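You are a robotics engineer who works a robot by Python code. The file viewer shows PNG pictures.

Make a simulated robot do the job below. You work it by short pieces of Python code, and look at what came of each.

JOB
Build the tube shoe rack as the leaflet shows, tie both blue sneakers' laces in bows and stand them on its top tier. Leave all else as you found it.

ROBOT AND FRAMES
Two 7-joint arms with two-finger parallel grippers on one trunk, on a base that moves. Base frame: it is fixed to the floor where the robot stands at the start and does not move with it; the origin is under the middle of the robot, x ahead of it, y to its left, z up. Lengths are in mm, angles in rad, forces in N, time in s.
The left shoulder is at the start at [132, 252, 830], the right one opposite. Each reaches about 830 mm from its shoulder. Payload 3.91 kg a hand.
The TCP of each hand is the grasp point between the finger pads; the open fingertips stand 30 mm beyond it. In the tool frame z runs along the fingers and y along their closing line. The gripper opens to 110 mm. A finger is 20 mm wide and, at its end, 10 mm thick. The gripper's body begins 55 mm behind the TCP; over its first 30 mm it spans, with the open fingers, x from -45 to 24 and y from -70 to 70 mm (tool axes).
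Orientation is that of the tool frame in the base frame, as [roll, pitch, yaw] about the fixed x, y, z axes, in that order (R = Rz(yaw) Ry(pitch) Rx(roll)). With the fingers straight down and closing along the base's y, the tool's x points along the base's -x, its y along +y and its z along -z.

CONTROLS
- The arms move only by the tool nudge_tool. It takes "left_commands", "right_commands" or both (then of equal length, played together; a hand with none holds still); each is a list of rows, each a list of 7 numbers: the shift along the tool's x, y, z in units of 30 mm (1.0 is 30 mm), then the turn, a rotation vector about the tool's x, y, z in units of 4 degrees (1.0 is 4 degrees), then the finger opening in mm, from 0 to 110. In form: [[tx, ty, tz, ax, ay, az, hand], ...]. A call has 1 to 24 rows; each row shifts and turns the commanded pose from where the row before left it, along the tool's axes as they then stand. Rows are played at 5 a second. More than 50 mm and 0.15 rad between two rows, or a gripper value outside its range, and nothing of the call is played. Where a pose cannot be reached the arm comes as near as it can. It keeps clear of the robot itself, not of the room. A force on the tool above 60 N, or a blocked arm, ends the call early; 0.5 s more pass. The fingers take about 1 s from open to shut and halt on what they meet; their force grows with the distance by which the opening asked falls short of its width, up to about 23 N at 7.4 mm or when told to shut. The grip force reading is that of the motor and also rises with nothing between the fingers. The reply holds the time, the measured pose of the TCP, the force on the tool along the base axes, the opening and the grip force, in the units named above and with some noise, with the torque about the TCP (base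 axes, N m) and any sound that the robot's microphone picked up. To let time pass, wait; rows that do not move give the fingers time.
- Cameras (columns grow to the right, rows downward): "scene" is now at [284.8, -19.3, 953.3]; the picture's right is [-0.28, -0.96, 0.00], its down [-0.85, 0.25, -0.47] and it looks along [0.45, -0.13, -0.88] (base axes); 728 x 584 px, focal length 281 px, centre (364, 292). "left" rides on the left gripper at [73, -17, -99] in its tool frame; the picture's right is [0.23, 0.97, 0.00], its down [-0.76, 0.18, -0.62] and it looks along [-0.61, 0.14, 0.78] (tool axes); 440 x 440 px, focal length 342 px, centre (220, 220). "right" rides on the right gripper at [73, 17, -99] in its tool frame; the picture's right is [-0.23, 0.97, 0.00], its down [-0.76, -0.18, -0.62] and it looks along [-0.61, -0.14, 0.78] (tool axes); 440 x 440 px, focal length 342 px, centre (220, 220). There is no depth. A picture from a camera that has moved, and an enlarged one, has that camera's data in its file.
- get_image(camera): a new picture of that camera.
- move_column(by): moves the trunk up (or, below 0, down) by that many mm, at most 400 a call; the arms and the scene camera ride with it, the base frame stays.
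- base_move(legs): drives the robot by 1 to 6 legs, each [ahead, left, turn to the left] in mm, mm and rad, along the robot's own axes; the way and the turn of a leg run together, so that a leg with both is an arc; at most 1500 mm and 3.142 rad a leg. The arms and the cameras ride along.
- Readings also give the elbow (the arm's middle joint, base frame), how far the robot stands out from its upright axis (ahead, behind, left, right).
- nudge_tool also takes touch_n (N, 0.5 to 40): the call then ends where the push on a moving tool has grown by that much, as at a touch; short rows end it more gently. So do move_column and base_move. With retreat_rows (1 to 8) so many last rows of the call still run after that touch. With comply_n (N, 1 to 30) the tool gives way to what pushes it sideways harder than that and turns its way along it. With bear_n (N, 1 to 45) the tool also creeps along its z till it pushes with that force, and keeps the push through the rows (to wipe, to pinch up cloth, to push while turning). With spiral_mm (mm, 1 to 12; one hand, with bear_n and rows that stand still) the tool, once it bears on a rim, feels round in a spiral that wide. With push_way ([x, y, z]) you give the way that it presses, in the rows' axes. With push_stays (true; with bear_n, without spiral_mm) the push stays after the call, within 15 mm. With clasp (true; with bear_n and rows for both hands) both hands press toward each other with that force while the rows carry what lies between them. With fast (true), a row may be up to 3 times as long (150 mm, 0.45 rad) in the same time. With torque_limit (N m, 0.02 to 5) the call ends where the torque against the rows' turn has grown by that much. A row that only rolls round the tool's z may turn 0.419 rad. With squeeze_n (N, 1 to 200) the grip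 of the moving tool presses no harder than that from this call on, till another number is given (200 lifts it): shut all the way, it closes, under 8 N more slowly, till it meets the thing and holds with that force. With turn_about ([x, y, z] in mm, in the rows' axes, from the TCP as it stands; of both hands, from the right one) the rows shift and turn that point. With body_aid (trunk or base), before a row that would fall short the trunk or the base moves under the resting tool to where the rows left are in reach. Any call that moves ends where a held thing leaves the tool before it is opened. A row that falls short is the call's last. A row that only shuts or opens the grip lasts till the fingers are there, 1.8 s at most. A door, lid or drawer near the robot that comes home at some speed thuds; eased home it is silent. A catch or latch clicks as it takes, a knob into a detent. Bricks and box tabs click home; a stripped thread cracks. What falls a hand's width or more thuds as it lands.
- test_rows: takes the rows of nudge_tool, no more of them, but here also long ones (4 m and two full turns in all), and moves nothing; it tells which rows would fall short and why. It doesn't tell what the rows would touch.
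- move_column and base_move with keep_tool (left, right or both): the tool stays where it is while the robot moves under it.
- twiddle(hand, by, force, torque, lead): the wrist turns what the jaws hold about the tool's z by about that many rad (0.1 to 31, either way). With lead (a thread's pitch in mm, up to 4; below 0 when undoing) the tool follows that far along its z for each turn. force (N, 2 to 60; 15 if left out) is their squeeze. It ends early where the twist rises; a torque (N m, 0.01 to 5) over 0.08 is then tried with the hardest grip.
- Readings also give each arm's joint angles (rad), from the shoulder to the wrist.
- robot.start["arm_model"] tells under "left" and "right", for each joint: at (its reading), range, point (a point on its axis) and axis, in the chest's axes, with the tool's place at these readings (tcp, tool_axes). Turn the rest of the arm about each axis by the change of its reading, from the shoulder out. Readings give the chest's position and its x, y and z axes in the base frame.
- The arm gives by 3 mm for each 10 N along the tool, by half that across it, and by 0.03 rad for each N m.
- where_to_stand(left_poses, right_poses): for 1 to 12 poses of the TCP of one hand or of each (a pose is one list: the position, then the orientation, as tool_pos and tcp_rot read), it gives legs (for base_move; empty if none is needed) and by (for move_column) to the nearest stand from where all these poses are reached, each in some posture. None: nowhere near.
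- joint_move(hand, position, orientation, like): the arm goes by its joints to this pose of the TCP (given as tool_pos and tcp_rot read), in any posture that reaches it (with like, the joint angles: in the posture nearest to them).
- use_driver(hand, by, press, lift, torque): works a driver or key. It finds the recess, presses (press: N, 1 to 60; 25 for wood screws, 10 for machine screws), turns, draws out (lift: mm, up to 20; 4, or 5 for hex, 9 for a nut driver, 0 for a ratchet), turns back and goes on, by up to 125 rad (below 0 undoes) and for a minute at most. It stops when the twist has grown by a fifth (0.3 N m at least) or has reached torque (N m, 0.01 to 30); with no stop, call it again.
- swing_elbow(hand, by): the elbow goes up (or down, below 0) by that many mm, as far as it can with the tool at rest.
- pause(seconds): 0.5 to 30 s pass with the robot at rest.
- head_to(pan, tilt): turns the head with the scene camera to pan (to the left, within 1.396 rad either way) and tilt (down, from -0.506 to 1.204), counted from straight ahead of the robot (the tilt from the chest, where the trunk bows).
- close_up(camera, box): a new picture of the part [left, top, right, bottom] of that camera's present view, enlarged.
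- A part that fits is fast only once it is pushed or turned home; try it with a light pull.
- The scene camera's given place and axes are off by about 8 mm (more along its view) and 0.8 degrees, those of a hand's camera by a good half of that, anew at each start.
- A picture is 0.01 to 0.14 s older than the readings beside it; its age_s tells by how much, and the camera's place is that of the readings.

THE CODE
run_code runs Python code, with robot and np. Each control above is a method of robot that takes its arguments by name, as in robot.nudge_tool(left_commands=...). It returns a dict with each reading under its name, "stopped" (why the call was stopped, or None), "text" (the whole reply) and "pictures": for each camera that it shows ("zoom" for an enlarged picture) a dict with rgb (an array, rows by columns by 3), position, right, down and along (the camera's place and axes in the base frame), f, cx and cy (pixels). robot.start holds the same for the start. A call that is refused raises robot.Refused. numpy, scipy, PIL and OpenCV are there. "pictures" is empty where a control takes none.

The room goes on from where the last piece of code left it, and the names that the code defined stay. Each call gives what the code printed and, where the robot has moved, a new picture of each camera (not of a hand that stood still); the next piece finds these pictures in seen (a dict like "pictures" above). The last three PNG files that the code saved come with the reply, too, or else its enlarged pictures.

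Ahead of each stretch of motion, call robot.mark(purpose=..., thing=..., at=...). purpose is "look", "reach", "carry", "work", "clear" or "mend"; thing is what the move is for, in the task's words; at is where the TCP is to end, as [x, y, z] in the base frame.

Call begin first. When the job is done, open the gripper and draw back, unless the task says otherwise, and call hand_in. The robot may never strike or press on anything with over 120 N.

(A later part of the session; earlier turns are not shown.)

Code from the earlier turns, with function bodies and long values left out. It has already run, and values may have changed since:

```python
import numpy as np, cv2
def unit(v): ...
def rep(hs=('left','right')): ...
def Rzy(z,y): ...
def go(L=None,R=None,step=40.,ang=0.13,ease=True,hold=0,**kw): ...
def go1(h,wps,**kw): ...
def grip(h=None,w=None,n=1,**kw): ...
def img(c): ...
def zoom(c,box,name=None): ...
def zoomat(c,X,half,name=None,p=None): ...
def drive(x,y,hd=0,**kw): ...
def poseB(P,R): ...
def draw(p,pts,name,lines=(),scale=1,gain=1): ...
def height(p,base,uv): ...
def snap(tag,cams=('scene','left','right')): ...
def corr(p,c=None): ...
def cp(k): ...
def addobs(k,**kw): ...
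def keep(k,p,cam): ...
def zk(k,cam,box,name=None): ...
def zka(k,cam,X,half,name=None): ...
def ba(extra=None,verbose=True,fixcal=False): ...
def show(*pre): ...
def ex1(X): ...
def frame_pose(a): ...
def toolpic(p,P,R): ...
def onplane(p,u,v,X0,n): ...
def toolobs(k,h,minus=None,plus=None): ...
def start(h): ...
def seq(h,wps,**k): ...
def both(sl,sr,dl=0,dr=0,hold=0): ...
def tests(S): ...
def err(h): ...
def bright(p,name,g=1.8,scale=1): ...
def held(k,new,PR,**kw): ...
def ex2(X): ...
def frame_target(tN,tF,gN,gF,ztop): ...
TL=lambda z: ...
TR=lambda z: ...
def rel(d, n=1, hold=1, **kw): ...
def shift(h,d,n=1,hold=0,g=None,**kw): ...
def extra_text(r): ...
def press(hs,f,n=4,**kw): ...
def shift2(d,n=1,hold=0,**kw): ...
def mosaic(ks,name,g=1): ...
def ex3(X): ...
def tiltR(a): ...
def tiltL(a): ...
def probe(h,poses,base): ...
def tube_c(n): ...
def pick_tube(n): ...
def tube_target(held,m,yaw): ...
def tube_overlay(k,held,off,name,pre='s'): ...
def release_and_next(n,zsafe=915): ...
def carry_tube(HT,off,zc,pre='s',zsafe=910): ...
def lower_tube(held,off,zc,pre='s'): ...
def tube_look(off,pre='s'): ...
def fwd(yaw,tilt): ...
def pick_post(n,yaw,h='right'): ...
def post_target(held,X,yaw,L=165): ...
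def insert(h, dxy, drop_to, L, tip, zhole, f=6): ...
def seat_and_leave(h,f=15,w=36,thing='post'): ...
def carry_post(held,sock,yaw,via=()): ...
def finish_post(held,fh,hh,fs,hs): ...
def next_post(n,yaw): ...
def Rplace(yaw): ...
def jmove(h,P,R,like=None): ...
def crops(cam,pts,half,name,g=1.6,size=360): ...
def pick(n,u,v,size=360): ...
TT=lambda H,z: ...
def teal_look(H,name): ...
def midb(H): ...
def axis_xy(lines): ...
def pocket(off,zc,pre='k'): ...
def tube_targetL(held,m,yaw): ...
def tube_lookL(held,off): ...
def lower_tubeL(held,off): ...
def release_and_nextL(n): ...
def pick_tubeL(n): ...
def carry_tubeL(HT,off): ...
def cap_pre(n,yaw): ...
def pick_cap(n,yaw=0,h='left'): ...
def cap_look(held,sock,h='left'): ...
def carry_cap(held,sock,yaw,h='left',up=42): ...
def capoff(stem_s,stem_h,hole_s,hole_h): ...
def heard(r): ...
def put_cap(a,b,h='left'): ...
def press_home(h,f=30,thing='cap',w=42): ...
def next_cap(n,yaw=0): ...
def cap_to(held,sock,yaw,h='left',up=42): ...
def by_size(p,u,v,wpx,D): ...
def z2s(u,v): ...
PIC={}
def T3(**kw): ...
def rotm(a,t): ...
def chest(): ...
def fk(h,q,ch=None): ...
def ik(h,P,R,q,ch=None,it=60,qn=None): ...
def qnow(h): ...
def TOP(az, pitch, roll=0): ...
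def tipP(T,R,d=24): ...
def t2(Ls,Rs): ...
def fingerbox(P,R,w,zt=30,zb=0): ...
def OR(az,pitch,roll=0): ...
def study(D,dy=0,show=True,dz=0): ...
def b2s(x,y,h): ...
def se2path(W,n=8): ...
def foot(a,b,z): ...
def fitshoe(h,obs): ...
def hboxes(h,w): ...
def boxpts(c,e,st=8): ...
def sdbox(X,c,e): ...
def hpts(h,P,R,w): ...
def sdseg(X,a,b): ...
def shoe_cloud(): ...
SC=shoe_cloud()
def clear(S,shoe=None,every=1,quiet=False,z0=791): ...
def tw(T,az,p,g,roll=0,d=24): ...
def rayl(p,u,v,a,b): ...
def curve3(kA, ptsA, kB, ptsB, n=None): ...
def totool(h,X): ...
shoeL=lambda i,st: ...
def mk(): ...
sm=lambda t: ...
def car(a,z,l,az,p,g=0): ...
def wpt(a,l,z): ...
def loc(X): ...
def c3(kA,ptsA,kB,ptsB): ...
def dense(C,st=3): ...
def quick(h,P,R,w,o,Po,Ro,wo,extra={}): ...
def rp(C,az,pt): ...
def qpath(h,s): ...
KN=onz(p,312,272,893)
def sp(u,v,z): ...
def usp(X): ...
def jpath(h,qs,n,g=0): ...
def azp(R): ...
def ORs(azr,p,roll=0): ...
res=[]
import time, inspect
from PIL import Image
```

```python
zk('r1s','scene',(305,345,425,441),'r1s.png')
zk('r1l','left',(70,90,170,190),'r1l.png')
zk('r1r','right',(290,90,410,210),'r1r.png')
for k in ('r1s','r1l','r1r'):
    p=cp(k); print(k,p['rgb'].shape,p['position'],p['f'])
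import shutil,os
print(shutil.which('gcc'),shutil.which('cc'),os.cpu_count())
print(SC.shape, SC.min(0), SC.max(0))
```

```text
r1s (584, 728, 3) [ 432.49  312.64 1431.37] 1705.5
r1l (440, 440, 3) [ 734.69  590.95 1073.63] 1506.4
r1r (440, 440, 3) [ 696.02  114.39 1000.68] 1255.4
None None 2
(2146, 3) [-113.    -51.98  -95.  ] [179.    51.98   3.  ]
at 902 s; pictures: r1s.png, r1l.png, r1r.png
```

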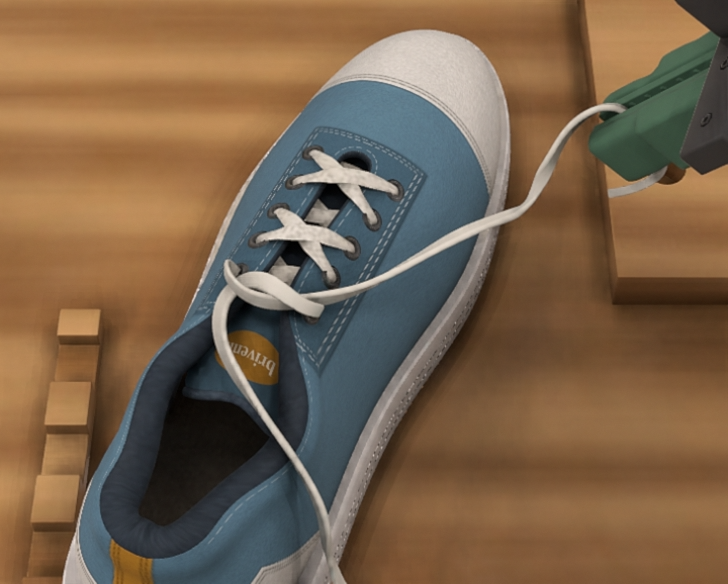

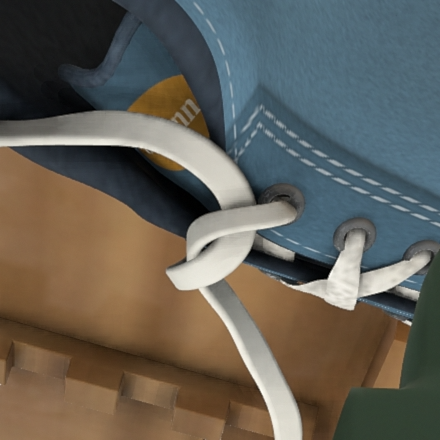

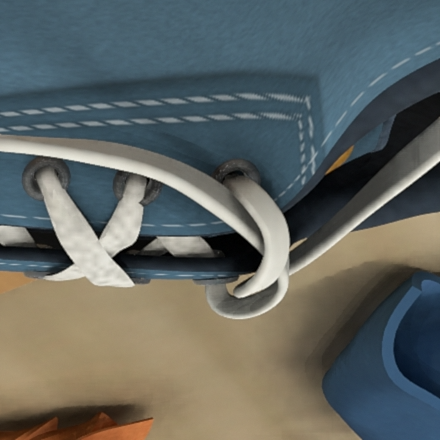

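```python
src=r'''
import numpy as np, cv2, copy, time
from scipy.spatial import cKDTree
from scipy.linalg import cho_factor, cho_solve
from scipy import ndimage as ndi
from scipy.spatial.transform import Rotation as Rot_
NEWT=33000.
def resamp(C,ds,L=None):
    C=np.array(C,float);s=np.r_[0,np.cumsum(np.linalg.norm(np.diff(C,axis=0),axis=1))]
    if L is not None and L>s[-1]:
        d=C[-1]-C[-2];d/=np.linalg.norm(d);C=np.vstack([C,C[-1]+d*(L-s[-1]+1)]);s=np.r_[s,L+1]
    t=np.arange(0,(L or s[-1])+1e-6,ds);return np.column_stack([np.interp(t,s,C[:,k]) for k in range(3)])
def mkshoe(SC,dz):
    X=np.column_stack([-SC[:,1],SC[:,0],SC[:,2]+dz]);o=np.array([-200,-240,-120.]);h=3.;n=(134,160,60)
    H=np.full(n[:2],-200.);ij=np.round((X[:,:2]-o[:2])/h).astype(int);np.maximum.at(H,(ij[:,0],ij[:,1]),X[:,2])
    H=ndi.grey_closing(H,size=(5,5));H=np.maximum(H,-102)
    Z=o[2]+h*np.arange(n[2]);ins=Z[None,None,:]<=H[:,:,None]-1.5
    D=(ndi.distance_transform_edt(~ins)-ndi.distance_transform_edt(ins))*h;D=ndi.gaussian_filter(D,1.3)
    return o,h,D,np.stack(np.gradient(D,h),-1)
class Sim:
    def __init__(s,strands,shoe,ds=3.,EI=135000.,mu=1.5,mul=.5,mus=.6,r=1.5):
        s.ds=ds;s.x=np.vstack(strands);s.n=[len(a) for a in strands];s.N=len(s.x);s.off=np.r_[0,np.cumsum(s.n)]
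        s.seg=np.concatenate([np.arange(s.off[k],s.off[k+1]-1) for k in range(len(strands))])
        b=np.concatenate([np.arange(s.off[k]+1,s.off[k+1]-1) for k in range(len(strands))])
        D=np.zeros((len(b),s.N));i=np.arange(len(b));D[i,b-1]=1;D[i,b]=-2;D[i,b+1]=1
        s.Kb=D.T@D*EI/ds**3;s.Hb=np.kron(s.Kb,np.eye(3));s.ks=2e5;s.kc=6e4;s.mu,s.mul,s.mus,s.r=mu,mul,mus,r;s.shoe=shoe
        s.fix=np.array([s.off[k] for k in range(len(strands))]);s.fx=s.x[s.fix].copy();s.hand={};s.att={};s.c=.4;s.F={};s.log=[];s.lam={}
    def boxes(s,w):
        C=[];E=[]
        for sg in(1,-1): C+=[[0,sg*(w/2+5),12],[0,sg*(w/2+7.5),-27.5]];E+=[[10,5,18],[10,7.5,27.5]]
        C+=[[0,0,-80]];E+=[[25,70,25]];return np.array(C,float),np.array(E,float)
    def contacts(s,x,pairs):
        out=[];i=s.seg;sm=np.vstack([x[i],(x[i]+x[i+1])/2]);I=np.r_[i,i];T=np.r_[np.zeros(len(i)),np.full(len(i),.5)]
        def add(k,n,d,dv,mu,tag): out.append((np.column_stack([I[k],I[k]+1,I[k],I[k]]),np.column_stack([1-T[k],T[k],0*T[k],0*T[k]]),n,d,dv,np.full(len(k),mu),np.full(len(k),tag)))
        for hi,h in enumerate(('left','right')):
            if h not in s.hand: continue
            P,R,w=s.hand[h];P0,R0,w0=s.h0[h];L=(sm-P)@R;C,E=s.boxes(max(w,2*s.r+.05));q=np.abs(L[:,None]-C)-(E-1)
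            qp=np.maximum(q,0);o=np.linalg.norm(qp,axis=2);d=o+np.minimum(q.max(2),0)-1-s.r;k,b=np.nonzero(d<0)
            if len(k):
                n=np.where(o[k,b,None]>1e-9,qp[k,b]/np.maximum(o[k,b,None],1e-9),np.eye(3)[q[k,b].argmax(1)])*np.sign(L[k]-C[b])
                L0=L[k].copy();L0[:,1]-=np.sign(C[b,1])*(w-w0)/2
                add(k,n@R.T,d[k,b],sm[k]-(L0@R0.T+P0),s.mu,hi)
        o,hh,D,Gd=s.shoe;g=((sm-o)/hh).T;d=ndi.map_coordinates(D,g,order=1,mode='nearest')-s.r;k=np.nonzero((d<0)&~np.isin(I,np.r_[s.fix,s.fix+1]))[0]
        if len(k):
            n=np.column_stack([ndi.map_coordinates(Gd[...,a],g[:,k],order=1,mode='nearest') for a in range(3)]);n/=np.linalg.norm(n,axis=1)[:,None]+1e-9
            add(k,n,d[k]*.05,np.zeros((len(k),3)),s.mus,2)
        if len(pairs):
            a,b=pairs.T;d1=x[a+1]-x[a];d2=x[b+1]-x[b];r=x[a]-x[b];A=(d1*d1).sum(1);Ee=(d2*d2).sum(1);f=(d2*r).sum(1);c=(d1*r).sum(1);B=(d1*d2).sum(1)
            u=np.clip((B*f-c*Ee)/(A*Ee-B*B+1e-3),0,1);t=np.clip((B*u+f)/Ee,0,1);u=np.clip((B*t-c)/A,0,1)
            v=r+d1*u[:,None]-d2*t[:,None];l=np.linalg.norm(v,axis=1);k=np.nonzero(l<2*s.r)[0]
            if len(k): out.append((np.column_stack([a[k],a[k]+1,b[k],b[k]+1]),np.column_stack([1-u[k],u[k],t[k]-1,-t[k]]),v[k]/(l[k,None]+1e-9),l[k]-2*s.r,np.zeros((len(k),3)),np.full(len(k),s.mul),np.full(len(k),3)))
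        if not out: return None
        return [np.concatenate([o[j] for o in out]) for j in range(7)]
    def step(s,hands=None,its=8):
        s.h0=dict(s.hand)
        for h,v in (hands or {}).items():
            s.hand[h]=v;s.h0.setdefault(h,v)
            if v[2]>4.5 and h in s.att: del s.att[h]
        x0=s.x.copy();x=s.x.copy();i=s.seg;N=s.N
        ai=[s.fix];ax=[s.fx]
        for h,(k,L) in s.att.items(): P,R,w=s.hand[h];ai.append(k);ax.append(L@R.T+P)
        ai=np.concatenate(ai);ax=np.vstack(ax);ka=1e5;eps=.03
        mid=(x[i]+x[i+1])/2;pr=cKDTree(mid).query_pairs(s.ds+2*s.r+5,output_type='ndarray');pr=i[pr];pr=pr[np.abs(pr[:,0]-pr[:,1])>2]
        def base(x):
            e=x[i+1]-x[i];l=np.linalg.norm(e,axis=1)
            return .5*s.ks*((l-s.ds)**2).sum()+.5*(x*(s.Kb@x)).sum()+s.ds*x[:,2].sum()+.5*s.c*((x-x0)**2).sum()+.5*ka*((x[ai]-ax)**2).sum()
        def kk(ct): return np.where(ct[6]==2,s.kc*20,s.kc)
        def cen(ct): return 0 if ct is None else .5*(kk(ct)*ct[3]**2).sum()
        ct=s.contacts(x,pr);fr=s.lam.get('ct')
        for it in range(its):
            e=x[i+1]-x[i];l=np.linalg.norm(e,axis=1);t=e/l[:,None];T=s.ks*(l-s.ds)
            g=s.Kb@x+s.c*(x-x0);g[:,2]+=s.ds;g[i+1]+=T[:,None]*t;g[i]-=T[:,None]*t;g[ai]+=ka*(x[ai]-ax)
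            H=s.Hb.copy();dg=np.full(N,s.c);dg[ai]+=ka;H[np.arange(3*N),np.arange(3*N)]+=np.repeat(dg,3);H4=H.reshape(N,3,N,3)
            tt=t[:,:,None]*t[:,None,:];K=s.ks*tt+(np.maximum(T,0)/l)[:,None,None]*(np.eye(3)-tt)
            H4[i,:,i,:]+=K;H4[i+1,:,i+1,:]+=K;H4[i,:,i+1,:]-=K;H4[i+1,:,i,:]-=K
            def acc(I,W,G,K):
                np.add.at(g,I,W[:,:,None]*G[:,None,:])
                np.add.at(H4.transpose(0,2,1,3),(I[:,:,None].repeat(4,2),I[:,None,:].repeat(4,1)),(W[:,:,None]*W[:,None,:])[...,None,None]*K[:,None,None])
            if ct is not None:
                I,W,n,d,dv,mu,tag=ct;sc=np.where(tag==2,.05,1);acc(I,W,(kk(ct)*d*sc)[:,None]*n,(kk(ct)*sc*sc)[:,None,None]*n[:,:,None]*n[:,None,:])
            fe=lambda x:0
            if fr is not None:
                fI,fW,fn,fl,fL,ftag=fr;fdv=np.zeros((len(fl),3))
                for hi,h in enumerate(('left','right')):
                    k=ftag==hi
                    if k.any(): P,R,w=s.hand[h];P0,R0,w0=s.h0[h];fdv[k]=(fL[k]@R.T+P)-(fL[k]@R0.T+P0)
                def rel(x): u=(fW[:,:,None]*(x-x0)[fI]).sum(1)-fdv;return u-(u*fn).sum(1)[:,None]*fn
                u=rel(x);m=np.sqrt((u*u).sum(1)+eps**2);acc(fI,fW,(fl/m)[:,None]*u,(fl/m)[:,None,None]*(np.eye(3)-fn[:,:,None]*fn[:,None,:]))
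                fe=lambda x:(fl*np.sqrt((rel(x)**2).sum(1)+eps**2)).sum()
            dx=-cho_solve(cho_factor(H,check_finite=False,overwrite_a=True),g.ravel(),check_finite=False).reshape(N,3)
            mx=np.linalg.norm(dx,axis=1).max();a=min(1,1./(mx+1e-9));E0=base(x)+cen(ct)+fe(x)
            for ls in range(7):
                xn=x+a*dx;cn=s.contacts(xn,pr)
                if base(xn)+cen(cn)+fe(xn)<E0: break
                a*=.45
            x,ct=xn,cn
            if mx<.02: break
        s.x=x;s.lam['ct']=None;s.F={h:np.zeros(3) for h in s.hand};s.nc=[0,0]
        if ct is not None:
            I,W,n,d,dv,mu,tag=ct;lam=-kk(ct)*d*np.where(tag==2,.05,1);Xc=(W[:,:,None]*x[I]).sum(1);L=np.zeros_like(Xc)
            for hi,h in enumerate(('left','right')):
                k=tag==hi
                if k.any(): P,R,w=s.hand[h];L[k]=(Xc[k]-P)@R;s.nc[hi]=lam[k].sum()/NEWT
            s.lam['ct']=(I,W,n,lam*mu,L,tag)
        T=s.ks*(np.linalg.norm(x[i+1]-x[i],axis=1)-s.ds)/NEWT;s.T=[T[(i>=s.off[k])&(i<s.off[k+1])].max() for k in range(len(s.n))]
        for h,(P,R,w) in s.hand.items():
            if w<=3.1 and h not in s.att and s.h0[h][2]>3.1: s.grab(h)
    def grab(s,h):
        P,R,w=s.hand[h];L=(s.x-P)@R;k=np.nonzero((np.abs(L[:,0])<10)&(np.abs(L[:,1])<2.5)&(L[:,2]>-20)&(L[:,2]<30.5))[0]
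        if len(k): s.att[h]=(k,L[k]*[1,0,1])
        return k
    def move(s,n=None,lim=6.,dmax=.6,its=8,**tg):
        st={h:s.hand[h] for h in tg};rv={h:Rot_.from_matrix(tg[h][1]@st[h][1].T).as_rotvec() for h in tg};tp=lambda v:v[0]+24*v[1][:,2]
        n=n or int(max(max(np.linalg.norm(tp(tg[h])-tp(st[h]))+35*np.linalg.norm(rv[h]),abs(tg[h][2]-st[h][2])) for h in tg)/dmax)+1;mx=np.zeros(len(s.n))
        for j in range(1,n+1):
            a=j/n;H={}
            for h in tg:
                R=Rot_.from_rotvec(rv[h]*a).as_matrix()@st[h][1];H[h]=(tp(st[h])*(1-a)+tp(tg[h])*a-24*R[:,2],R,st[h][2]*(1-a)+tg[h][2]*a)
            s.step(H,its);mx=np.maximum(mx,s.T)
            if mx.max()>lim: return 'STOP %.2f'%a,mx.round(2)
        return 'ok',mx.round(2)
    def relax(s,n,its=8):
        for j in range(n): s.step(None,its)
    def cp(s): sh=s.shoe;s.shoe=None;Hb=s.Hb;s.Hb=None;c=copy.deepcopy(s);c.shoe=s.shoe=sh;c.Hb=s.Hb=Hb;return c
    def view(s,az,el,cen=(0,0,25),sc=2.2,W=400,txt=''):
        a,e=np.radians([az,el]);f=np.array([-np.sin(a)*np.cos(e),np.cos(a)*np.cos(e),-np.sin(e)]);r=np.array([np.cos(a),np.sin(a),0]);dn=np.cross(f,r)
        im=np.full((W,W,3),255,np.uint8);pj=lambda X:np.column_stack([(X-cen)@r,(X-cen)@dn])*sc+W/2;it=[];ip=lambda p:tuple(int(v*8) for v in p)
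        for k in range(len(s.n)):
            X=s.x[s.off[k]:s.off[k+1]];p=pj(X)
            for j in range(len(X)-1): it.append(((X[j]+X[j+1])@f/2,'l',p[j],p[j+1],[(220,40,40),(40,90,230)][k]))
        for h,(P,R,w) in s.hand.items():
            C,E=s.boxes(w)
            for c,e in zip(C[:4],E[:4]):
                for z0 in np.arange(-e[2],e[2]-.1,e[2]/4):
                    V=np.array([[sx*e[0],sy*e[1],z] for sx in(1,-1) for sy in(1,-1) for z in(z0,z0+e[2]/4)])+c;V=V@R.T+P;it.append((V.mean(0)@f,'b',cv2.convexHull((pj(V)*8).astype(np.int32)),None,(150,200,150) if h=='left' else (230,200,130)))
        for d,k,p,q,c in sorted(it,key=lambda v:-v[0]):
            if k=='l':
                m=(p+q)/2;cv2.line(im,ip(m+(p-m)*.3),ip(m+(q-m)*.3),(0,0,0),int(3*sc)+2,cv2.LINE_AA,3);cv2.line(im,ip(p),ip(q),c,int(3*sc)-1,cv2.LINE_AA,3)
            else: o=im.copy();cv2.fillConvexPoly(o,p,c,cv2.LINE_AA,3);im=cv2.addWeighted(o,.55,im,.45,0)
        cv2.putText(im,txt,(4,14),0,.5,(0,0,0),1);cv2.rectangle(im,(0,0),(W-1,W-1),(128,128,128));return im
'''
open('lsim.py','w').write(src)
LS={};exec(src,LS)
SHOE=LS['mkshoe'](SC,-4)
o,h,D,_=SHOE
for v in (-100,-60,-40,-20,0,20,40,80,120):
    print(v,[int(o[2]+h*np.argmax(D[int((u-o[0])/h),int((v-o[1])/h)]>0)) for u in (0,14,25,35,45)])
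# measured lace A in 3-D
A3=c3('r1s',[(330,297),(380,278),(430,250),(480,225),(520,210),(545,175),(570,128),(600,108)],'r1r',[(255,255),(215,205),(160,165),(100,150),(0,145)])
print(np.array([usp(a) for a in A3]))
```

```text
-100 [-48, -48, -69, -99, -102]
-60 [-12, -12, -15, -30, -51]
-40 [-15, -15, -15, -27, -48]
-20 [-12, -12, -12, -27, -51]
0 [-3, -3, -9, -30, -54]
20 [-6, -6, -12, -30, -54]
40 [-12, -12, -18, -30, -54]
80 [-27, -27, -30, -42, -57]
120 [-45, -45, -51, -63, -75]
res [0.8, 0.0, 0.0, 4.4, 8.4, 19.0, 33.6, 39.0]
[[19.   6.8  0.3]
 [29.7 23.7 -7. ]
 [41.5 39.7 -4.5]
 [56.5 48.3  5.3]
 [69.5 51.8 15.1]
 [76.6 57.1 24. ]
 [83.4 63.5 34.6]
 [92.6 66.9 42.8]]
at 902 s; pictures: none, as the robot has not moved
```

```python
ML=np.array([[0,-1,0],[1,0,0],[0,0,1.]])
def lp(T,az,p,w,roll=0,d=24):
    R=ML@OR(az,p,roll);return (np.array(T,float)-d*R[:,2],R,w)
def sheet(rows,name):
    Image.fromarray(np.vstack([np.hstack(r) for r in rows])).save(name)
def v3(s,txt,**k): return [s.view(0,5,txt=txt,**k),s.view(0,89,txt='top',**k),s.view(55,12,txt='picker',**k)]
ph=np.linspace(.5*np.pi,2.5*np.pi,25);uu=np.linspace(-9,9,25);rho=2.2
hA=np.column_stack([uu,rho*np.sin(ph),3-rho*np.cos(ph)]);hB=np.column_stack([uu,-rho*np.sin(ph),3+rho*np.cos(ph)])[::-1]
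def bez(P,n=60):
    P=np.array(P,float);t=np.linspace(0,1,n)[:,None,None]
    Q=np.broadcast_to(P,(n,)+P.shape)
    while Q.shape[1]>1: Q=Q[:,:-1]*(1-t)+Q[:,1:]*t
    return Q[:,0]
def plen(C): return np.linalg.norm(np.diff(C,axis=0),axis=1).sum()
def init2(barT,baz,bp,sA=75,LA=205,LB=285,cb=40,lean=0,**kw):
    P,R,w=lp(barT,baz,bp,3.0);T=np.array(barT,float);ex=R[:,0]*np.cos(np.radians(lean))-R[:,2]*np.sin(np.radians(lean))
    a0=np.vstack([[-14,0,-5],[-13,1,0],hA,[13,4,4]]);l0=plen(a0)
    for k in np.arange(5,80,1.):
        c=bez([a0[-1],a0[-1]+np.array([.95,.2,-.1])*k*1.3,T+ex*(10+k*.6),T+ex*10])
        if plen(c)+10>=sA: break
    c2=bez([T-ex*10,T-ex*45,T-ex*45+R[:,2]*55,T+R[:,2]*62+[0,5,-40]])
    A=LS['resamp'](np.vstack([a0,c[1:],c2]),3,l0+LA)
    C=T-R[:,2]*(cb-6);nn=-R[:,1]*np.sign(-R[1,1]*-1) if False else R[:,1]*np.sign(-R[1,1])
    b0=np.vstack([[14,0,-5],[13,-1,0],hB,[-13,-5,4]])
    c=np.vstack([b0,bez([b0[-1],b0[-1]+[-2,-14,4],C+nn*26-[0,0,22],C+nn*22])[1:],bez([C+nn*22,C+nn*22+[0,0,26],C-nn*26+[0,0,26],C-nn*28])[1:],bez([C-nn*28,C-nn*30-[0,0,40],C-nn*40-[0,0,48],[-25,110,-22]])[1:]])
    B=LS['resamp'](c,3,plen(b0)+LB)
    s=LS['Sim']([A,B],SHOE,**kw);s.l0=l0;s.hand['left']=(P,R,3.0);s.h0=dict(s.hand);s.grab('left');return s
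t0=time.time()
s0=init2((22,12,43),-70,5)
rows=[v3(s0,'init')]
s0.relax(60);print(time.time()-t0,s0.att['left'][0]*3-s0.l0,s0.T)
rows.append(v3(s0,'relaxed'));sheet(rows,'sim.png')
```

```text
4.235585451126099 [67.49 70.49 73.49 76.49 79.49 82.49 85.49] [np.float64(0.0003809381118264293), np.float64(0.0035404867135393615)]
at 902 s; pictures: sim.png
```

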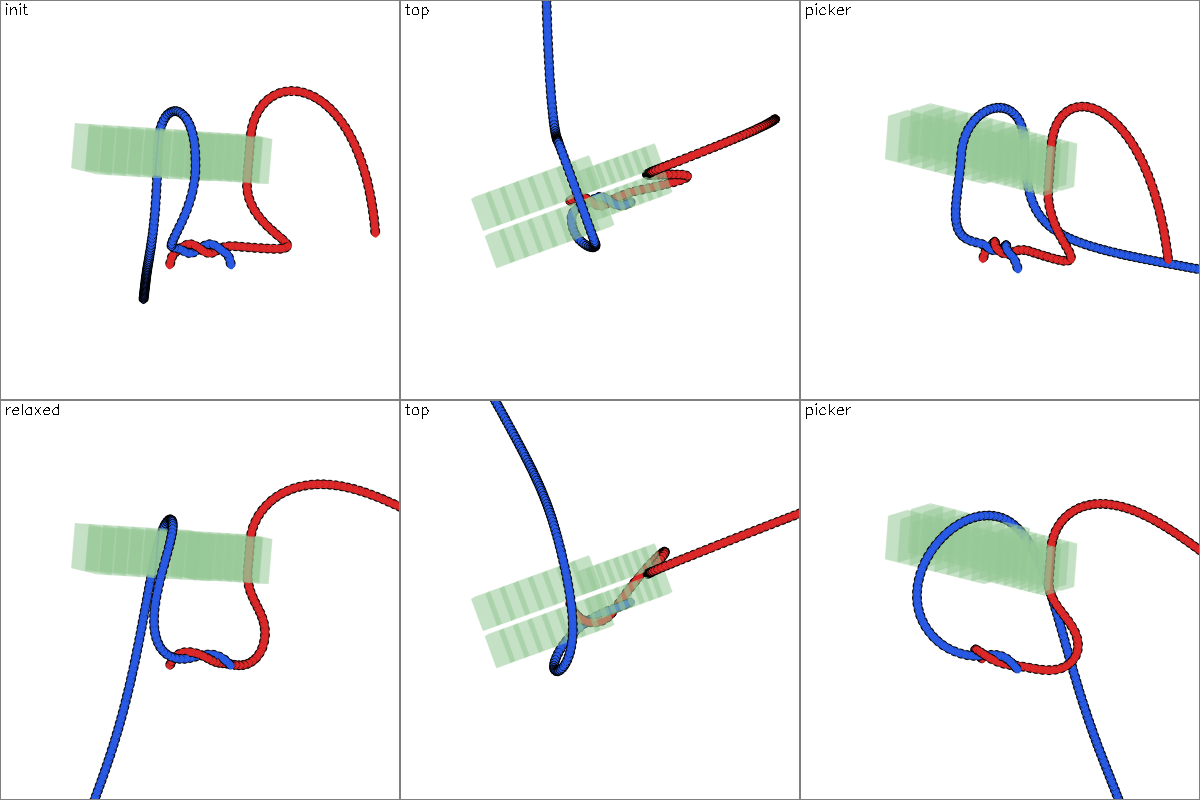

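```python
ks=list(PIC.keys());print(len(ks),ks[-130:])
```

```text
205 ['k9s', 'k9l', 'k9r', 'k9z', 'k9z2', 'm0s', 'm0l', 'm0r', 'm0z', 'm1s', 'm1l', 'm1r', 'm1z', 'm1lz', 'm2s', 'm2l', 'm2r', 'm2z', 'm3s', 'm3l', 'm3r', 'm4s', 'm4l', 'm4r', 'm4z', 'm4pz', 'm5s', 'm5l', 'm5r', 'm5z', 'm6s', 'm6l', 'm6r', 'm6z', 'm7s', 'm7l', 'm7r', 'm7z', 'm8s', 'm8l', 'm8r', 'm8z', 'n0s', 'n0l', 'n0r', 'n0z', 'n1s', 'n1l', 'n1r', 'n1z', 'n2s', 'n2l', 'n2r', 'n2lz', 'n3l', 'n3lz', 'n4l', 'n4s', 'n4lz', 'n5l', 'n5s', 'n5lz', 'n5z', 'p0s', 'p0l', 'p0r', 'p0z', 'p0z2', 'p1s', 'p1l', 'p1r', 'p1z', 'p2s', 'p2l', 'p2r', 'p2z', 'p3s', 'p3l', 'p3r', 'p3z', 'p4s', 'p4l', 'p4r', 'p4z', 'p5l', 'p5r', 'p6s', 'p6l', 'p6r', 'p7s', 'p7l', 'p7r', 'p7z', 'p8s', 'p8l', 'p8r', 'p8z', 'p9s', 'p9l', 'p9r', 'p9z', 'q0s', 'q0l', 'q0r', 'q0z', 'q1s', 'q1l', 'q1r', 'q1z', 'q2s', 'q2l', 'q2r', 'q2z', 'q3s', 'q3l', 'q3r', 'q3z', 'q4s', 'q4l', 'q4r', 'q4z', 'q4z2', 'q4lz', 'q4rz', 'r0s', 'r0l', 'r0r', 'r1s', 'r1l', 'r1r']
at 902 s; pictures: none, as the robot has not moved
```

```python
import cv2
def cs(keys,name,W=400,cols=4):
    ims=[]
    for k in keys:
        a=cp(k)['rgb'];h_,w_=a.shape[:2];m=min(h_,w_);a=a[(h_-m)//2:(h_+m)//2,(w_-m)//2:(w_+m)//2]
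        a=cv2.resize(np.ascontiguousarray(a),(W,W),interpolation=cv2.INTER_AREA if m>W else cv2.INTER_CUBIC);cv2.putText(a,k,(4,18),0,.6,(255,0,0),2);ims.append(a)
    while len(ims)%cols: ims.append(ims[0]*0)
    Image.fromarray(np.vstack([np.hstack(ims[i:i+cols]) for i in range(0,len(ims),cols)])).save(name)
cs(['m4z','m5z','m6z','m7z','m8z','n0z','n1z','n1l','n1r','n2l','n2r','n3l'],'a.png')
cs(['n4l','n5l','n5z','p0z','p0l','p0r','p1z','p1l','p1r','p2z','p2l','p2r'],'b.png')
cs(['p3z','p3l','p3r','p4z','p4l','p4r','p7z','p7l','p7r','p8z','p9z','q0z'],'c.png')
```

```text
at 902 s; pictures: a.png, b.png, c.png
```

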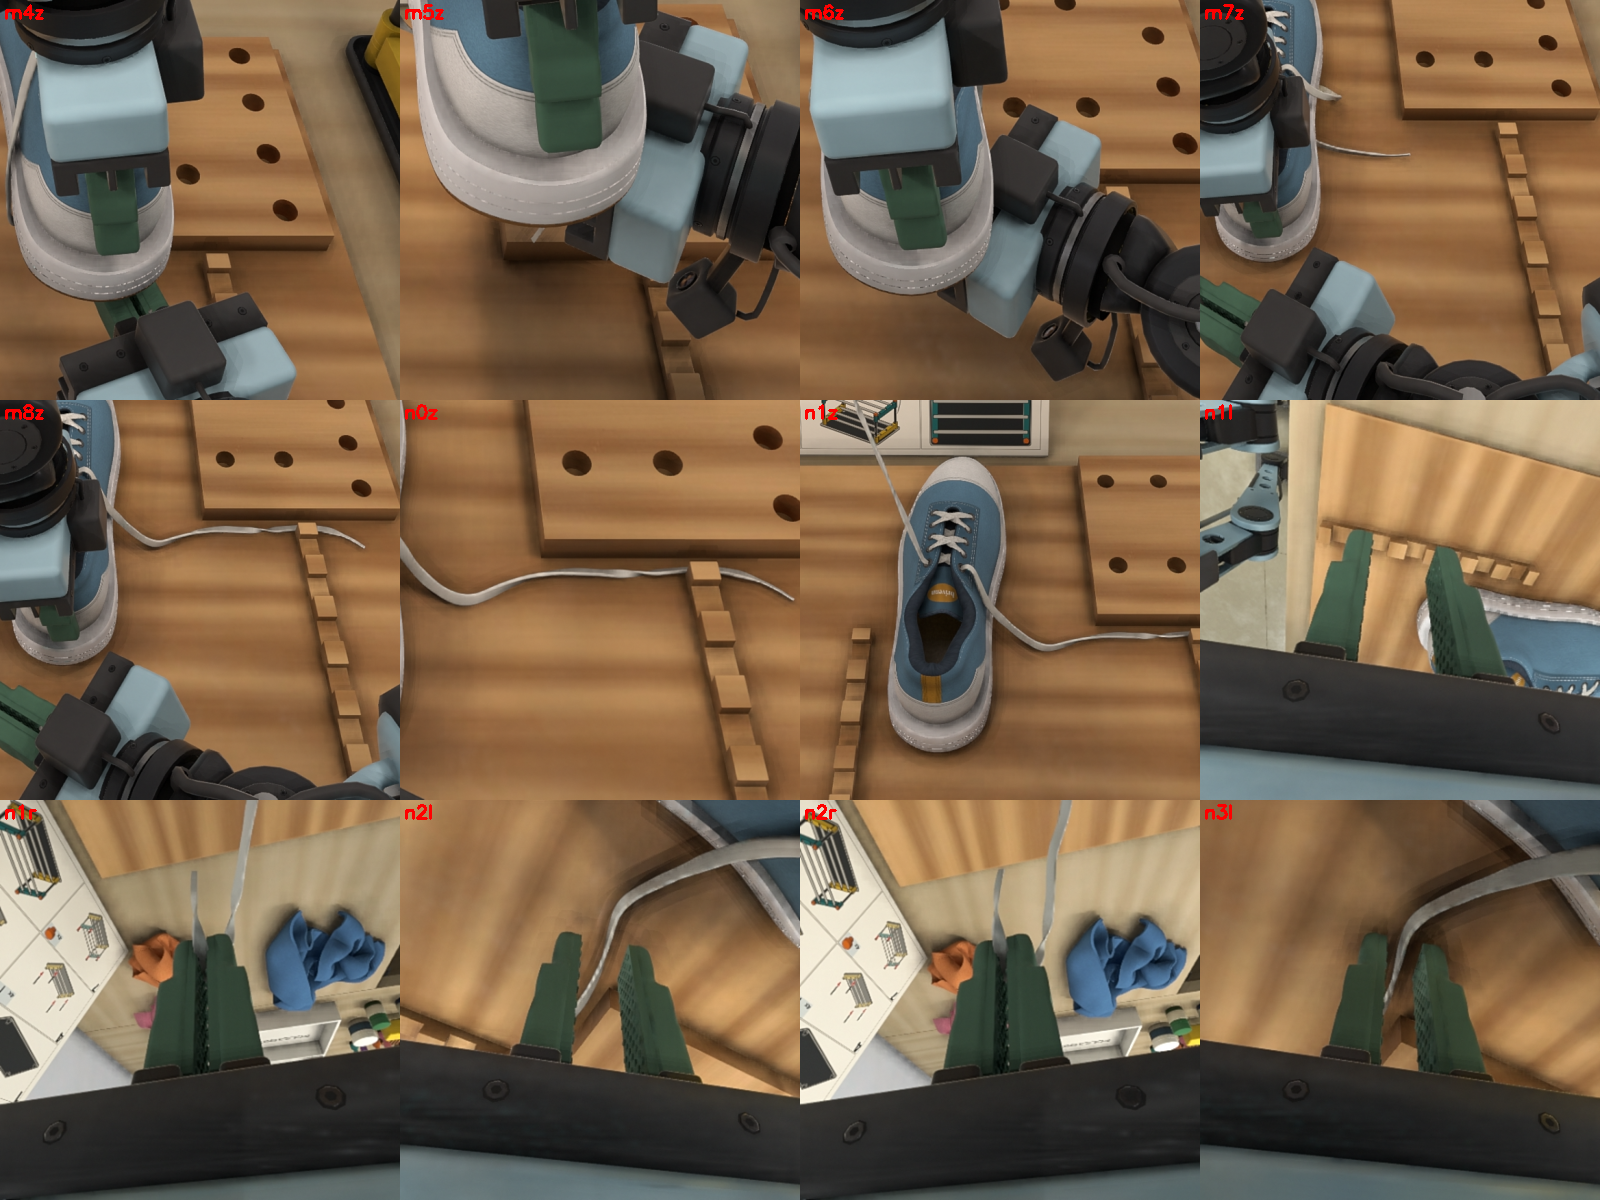

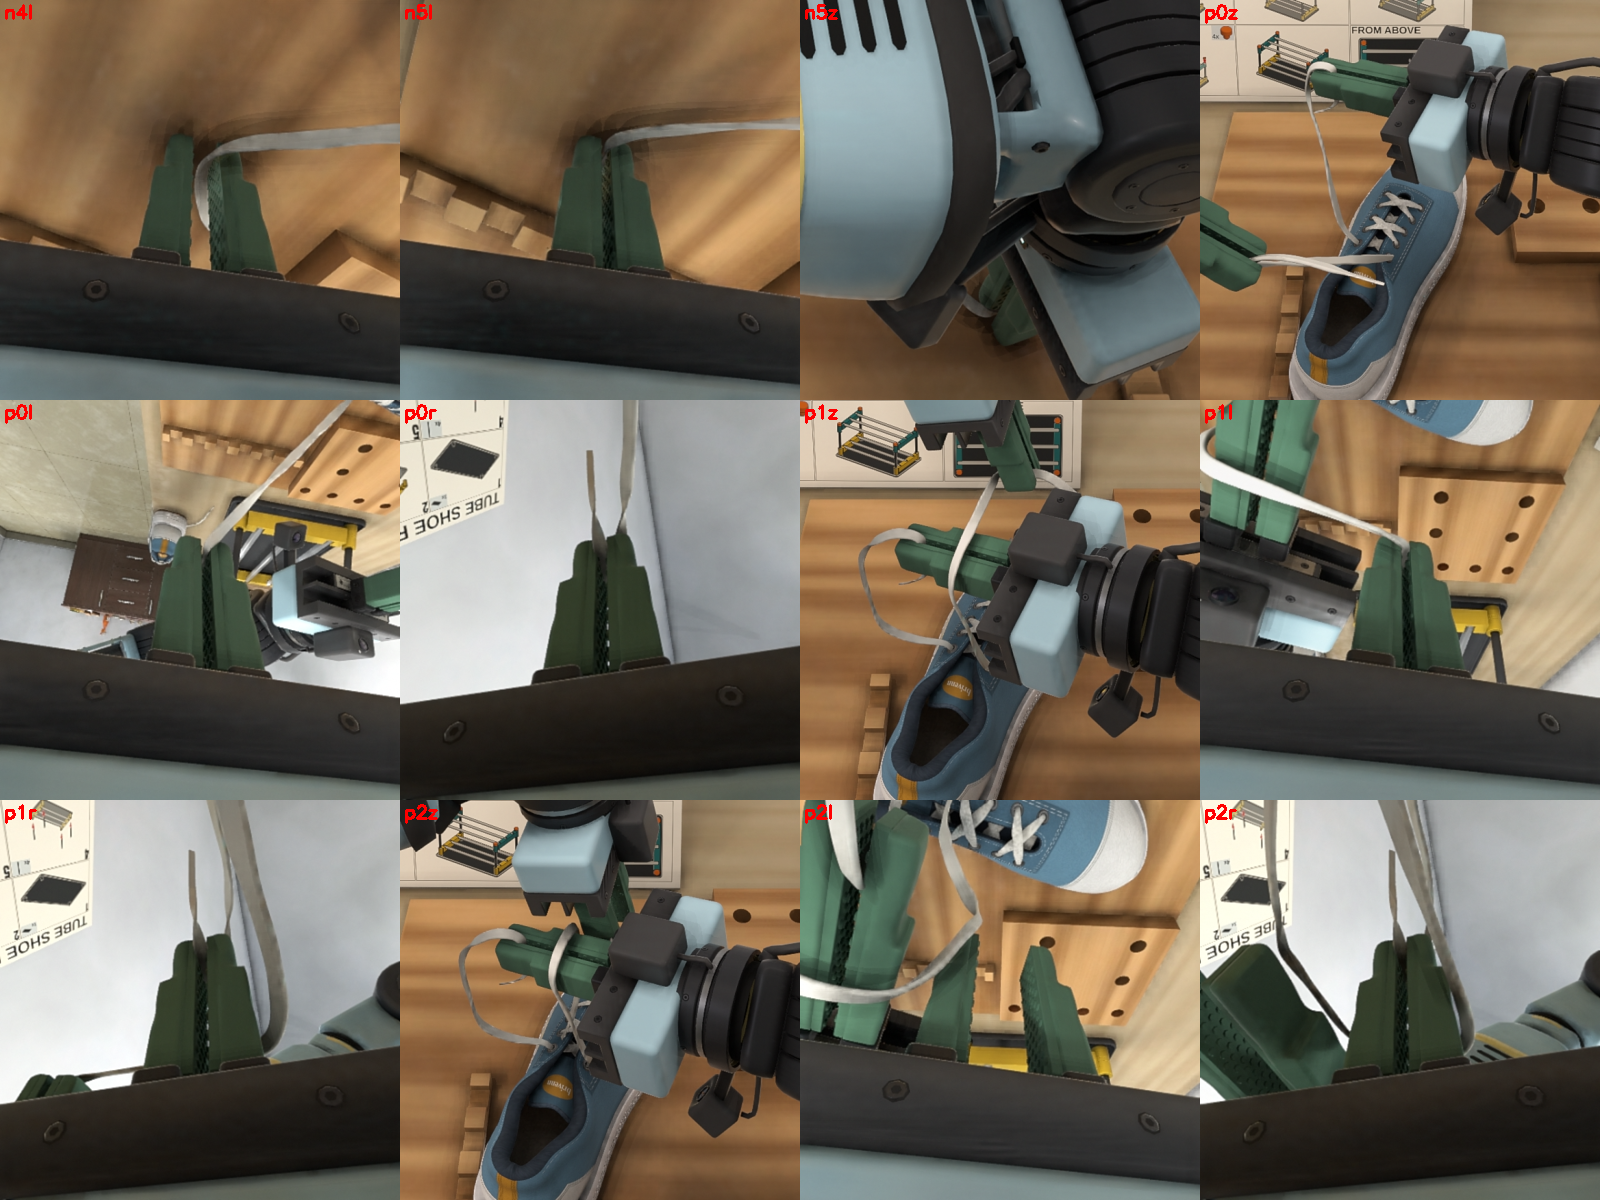

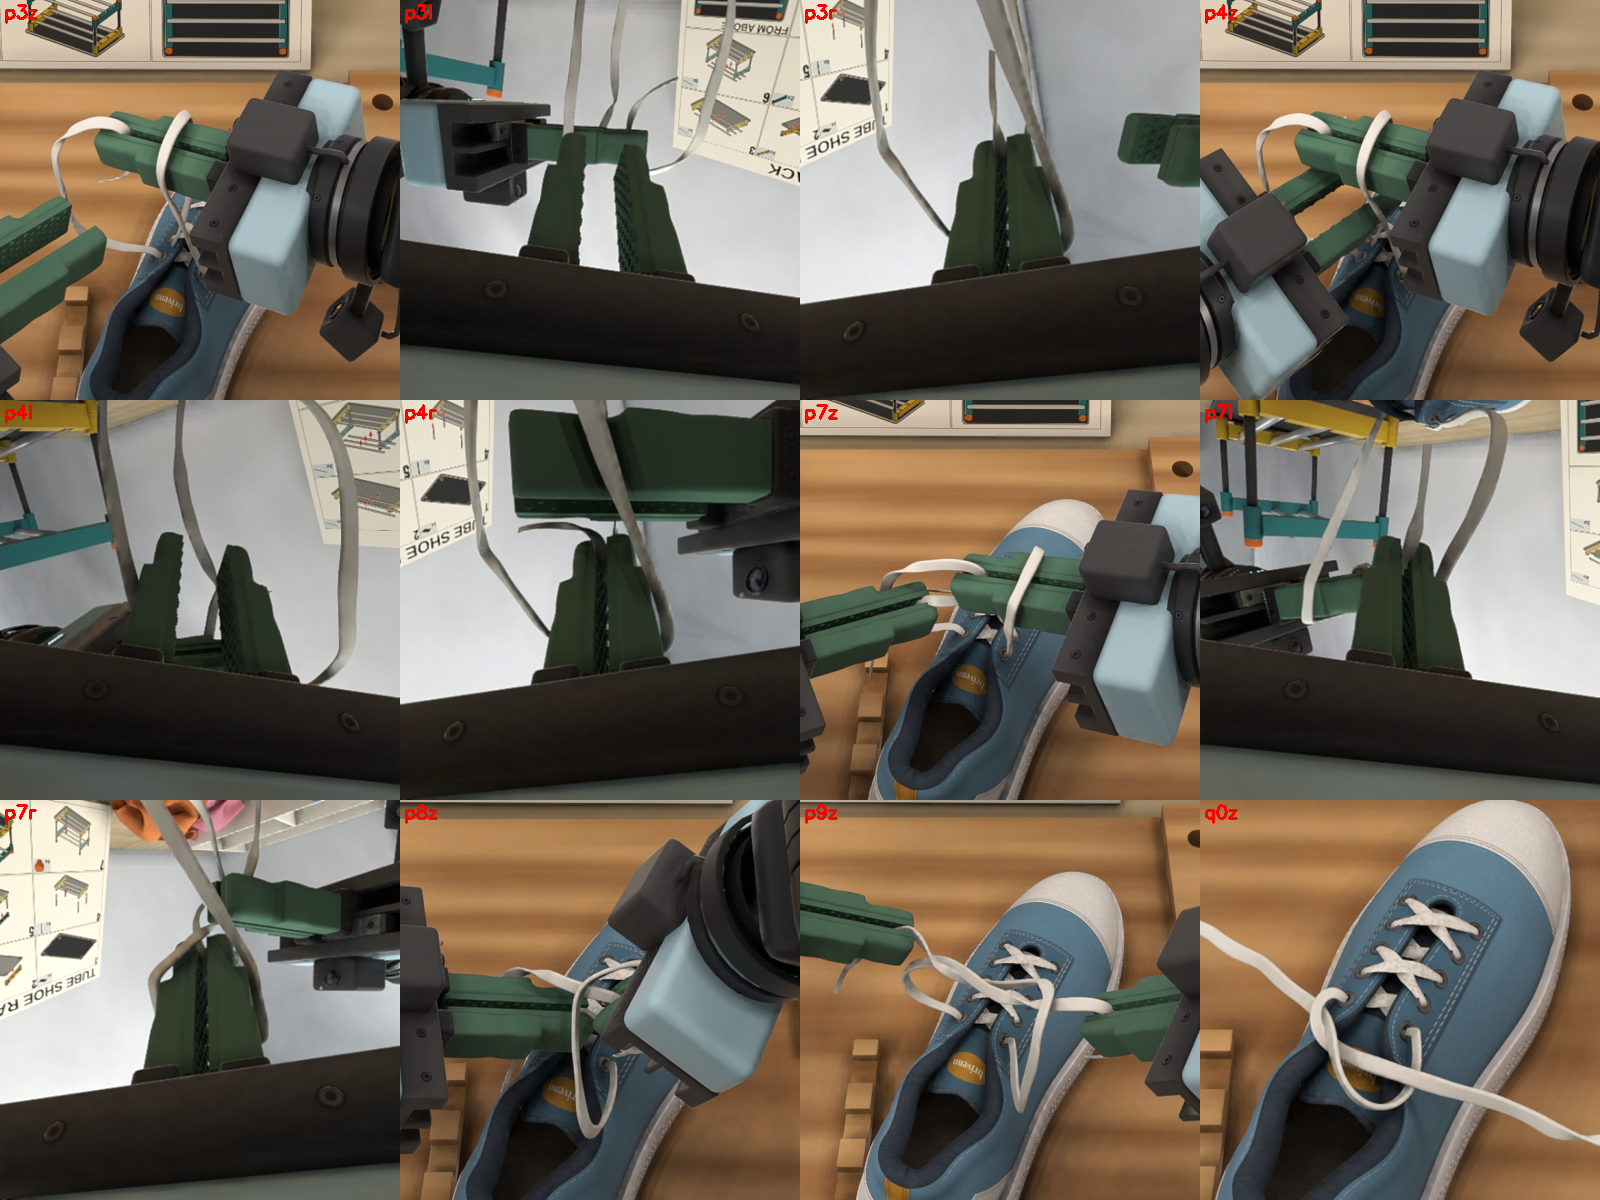

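```python
def init2(barT,baz,bp,tail,sA=75,LA=205,LB=285,cb=40,lean=0,broll=0,**kw):
    P,R,w=lp(barT,baz,bp,3.0,broll);T=np.array(barT,float);ex=R[:,0]*np.cos(np.radians(lean))-R[:,2]*np.sin(np.radians(lean))
    a0=np.vstack([[-14,0,-5],[-13,1,0],hA,[13,4,4]]);l0=plen(a0)
    for k in np.arange(5,80,1.):
        c=bez([a0[-1],a0[-1]+np.array([.95,.2,-.1])*k*1.3,T+ex*(10+k*.6),T+ex*10])
        if plen(c)+10>=sA: break
    c2=bez([T-ex*10,T-ex*40,T-ex*40+R[:,2]*45,T+R[:,2]*52+[0,5,-40]])
    A=LS['resamp'](np.vstack([a0,c[1:],c2]),3,l0+LA)
    C=T-R[:,2]*(cb-6);nn=R[:,1]*np.sign(-R[1,1]);nn[2]=0;nn/=np.linalg.norm(nn)
    b0=np.vstack([[14,0,-5],[13,-1,0],hB,[-13,-5,4]])
    c=np.vstack([b0,bez([b0[-1],b0[-1]+[-2,-8,4],C+nn*22-[0,0,22],C+nn*21])[1:],bez([C+nn*21,C+nn*21+[0,0,24],C-nn*21+[0,0,24],C-nn*23])[1:],bez([C-nn*23,C-nn*24-[0,0,30]]+tail)[1:]])
    B=LS['resamp'](c,3,plen(b0)+LB)
    for X in (A,B): X[:,2]=np.maximum(X[:,2],-100)
    kw.setdefault('EI',35000.)
    s=LS['Sim']([A,B],SHOE,**kw);s.l0=l0;s.hand['left']=(P,R,3.0);s.h0=dict(s.hand);s.grab('left');return s
def farleg(s,zs=(32,22,12)):
    B=s.x[s.off[1]:];j=B[:60,2].argmax();out=[]
    for z in zs:
        k=j+np.argmax(B[j:,2]<z);out.append((int(k*3-s.l0),B[k].round(0).tolist()))
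    return out
tails={'vamp':[[-20,35,-8],[-10,110,-25]],'farleft':[[-25,35,-5],[-65,75,-45],[-70,90,-100]],'left':[[-30,25,-10],[-62,28,-40],[-64,30,-100]],'leftnear':[[-25,25,-5],[-62,0,-30],[-66,-10,-100]]}
rows=[];SS={}
for k,tl in tails.items():
    s=init2((22,12,43),-70,5,tl);s.relax(110);SS[k]=s;print(k,farleg(s),s.x[-1].round())
    rows.append(v3(s,k,sc=1.8,W=330)+[s.view(90,0,txt='from right',sc=1.8,W=330)])
sheet(rows,'sim.png')
```

```text
vamp [(130, [-18.0, 35.0, 30.0]), (142, [-18.0, 41.0, 19.0]), (151, [-18.0, 45.0, 12.0])] [ -5. 153. -57.]
farleft [(127, [-22.0, 29.0, 31.0]), (139, [-24.0, 32.0, 19.0]), (148, [-26.0, 33.0, 11.0])] [ -68.   85. -103.]
left [(127, [-23.0, 26.0, 30.0]), (136, [-25.0, 26.0, 21.0]), (148, [-27.0, 26.0, 10.0])] [ -80.   45. -103.]
leftnear [(127, [-23.0, 27.0, 30.0]), (136, [-25.0, 28.0, 21.0]), (148, [-27.0, 28.0, 10.0])] [ -71.  -15. -103.]
at 902 s; pictures: sim.png
```

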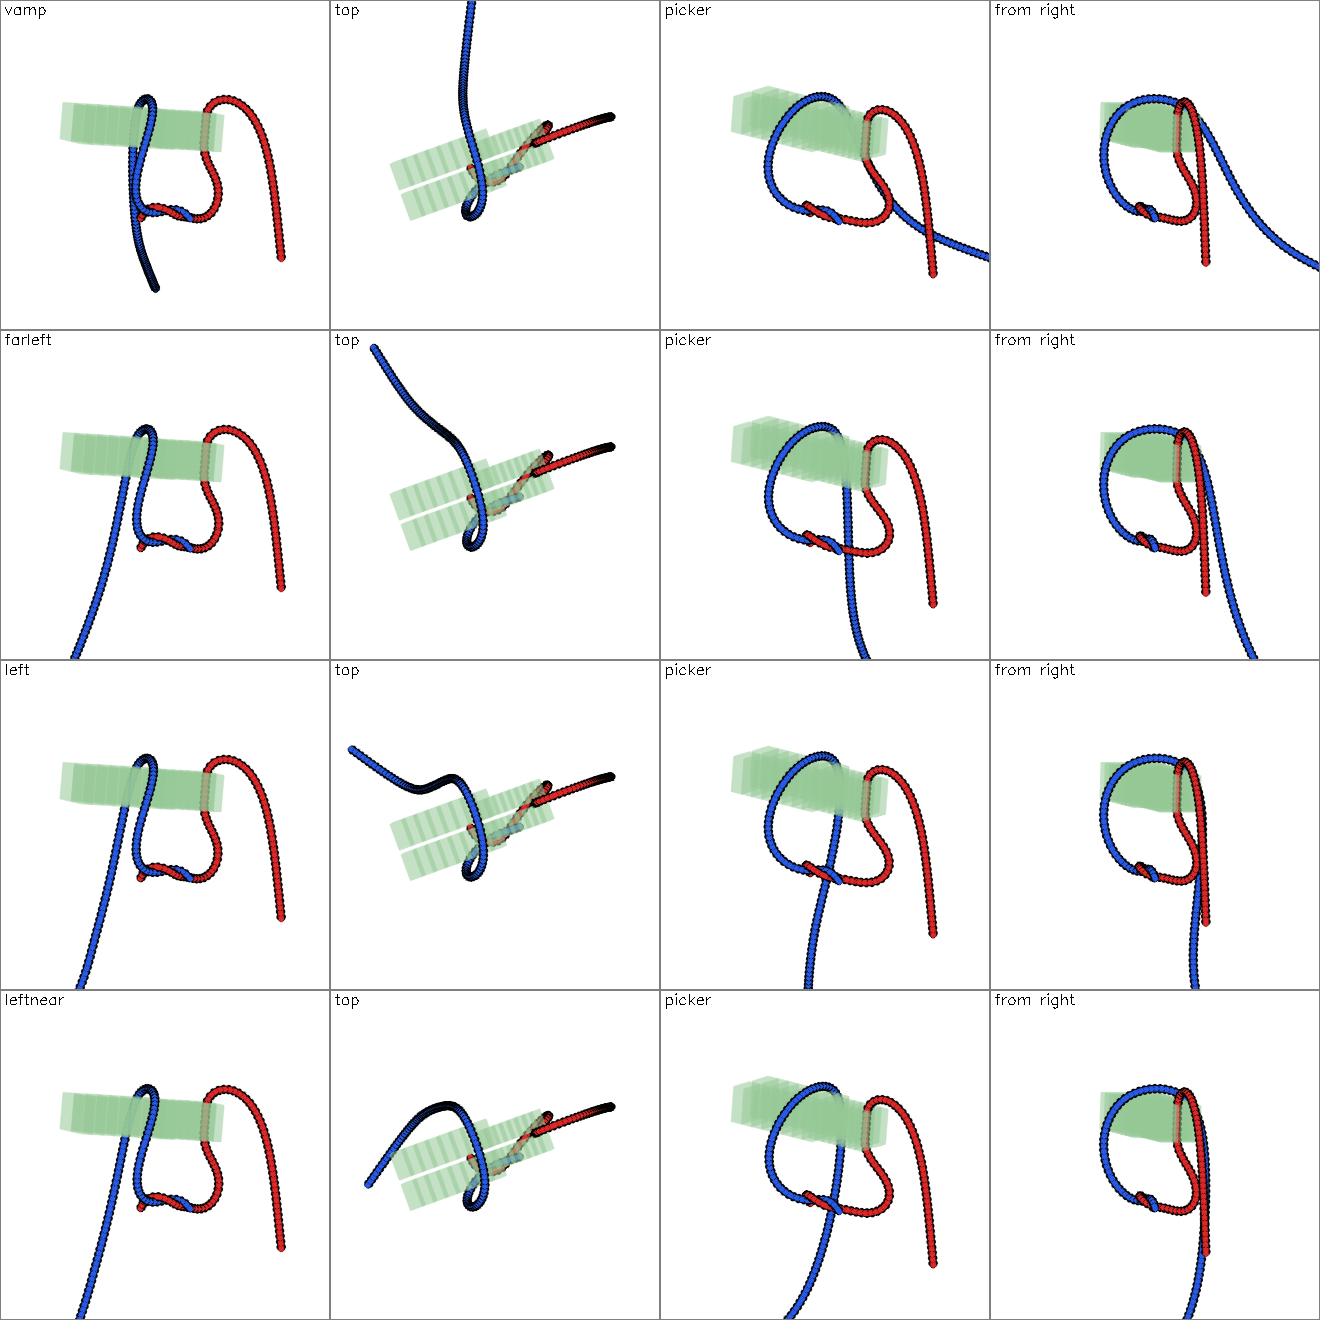

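```python
def pick(s,paz=55,pp=12,roll=0,z=22,w=12,dl=0,depth=6):
    B=s.x[s.off[1]:];j=B[:60,2].argmax();k=j+np.argmax(B[j:,2]<z);T=B[k].copy();T[2]=z
    P,R,_=lp(T,paz,pp,w,roll);T=T+R[:,2]*(depth-6)+R[:,1]*dl
    s.hand['right']=lp(T-R[:,2]*62,paz,pp,4,roll)
    r1=s.move(right=lp(T-R[:,2]*22,paz,pp,4,roll),dmax=1.);r2=s.move(right=lp(T-R[:,2]*14,paz,pp,w,roll),dmax=1.);r3=s.move(right=lp(T,paz,pp,w,roll),dmax=1.);r4=s.move(right=lp(T,paz,pp,3.0,roll))
    k=s.att.get('right',[[]])[0];print('pick',r1,r3,r4,T.round(),(np.array(k)-s.off[1])*3-round(s.l0));return T
t0=time.time()
s=SS['left'].cp();s.mu=2.;T=pick(s);rows=[v3(s,'picked',sc=2,W=330)+[s.view(-70,5,txt='from left',sc=2,W=330)]]
S1=s.cp()
def v4(s,t): return v3(s,t,sc=2,W=330)+[s.view(180,10,txt='from far',sc=2,W=330)]
b=lp((0,0,0),-70,5,3)[1][:,2];T0=np.array([22,12,43.])
print(s.move(left=lp(T0-b*25-[0,0,4],-70,5,3)),s.nc);rows.append(v4(s,'bar -25'))
print(s.move(left=lp(T0-b*48-[0,0,4],-70,15,3)),s.nc);rows.append(v4(s,'bar -48'))
print(time.time()-t0);sheet(rows,'sim.png')
```

```text
pick ('ok', array([2.15, 0.  ])) ('STOP 0.06', array([8.77, 0.  ])) ('STOP 0.04', array([10.62,  0.  ])) [-25.  26.  22.] []
('STOP 0.02', array([9.59, 0.  ])) [np.float64(26.824619318169262), np.float64(60.06820646248524)]
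('STOP 0.01', array([8.81, 0.  ])) [np.float64(26.157916145154303), np.float64(59.51630448960115)]
1.7014243602752686
at 902 s; pictures: sim.png
```

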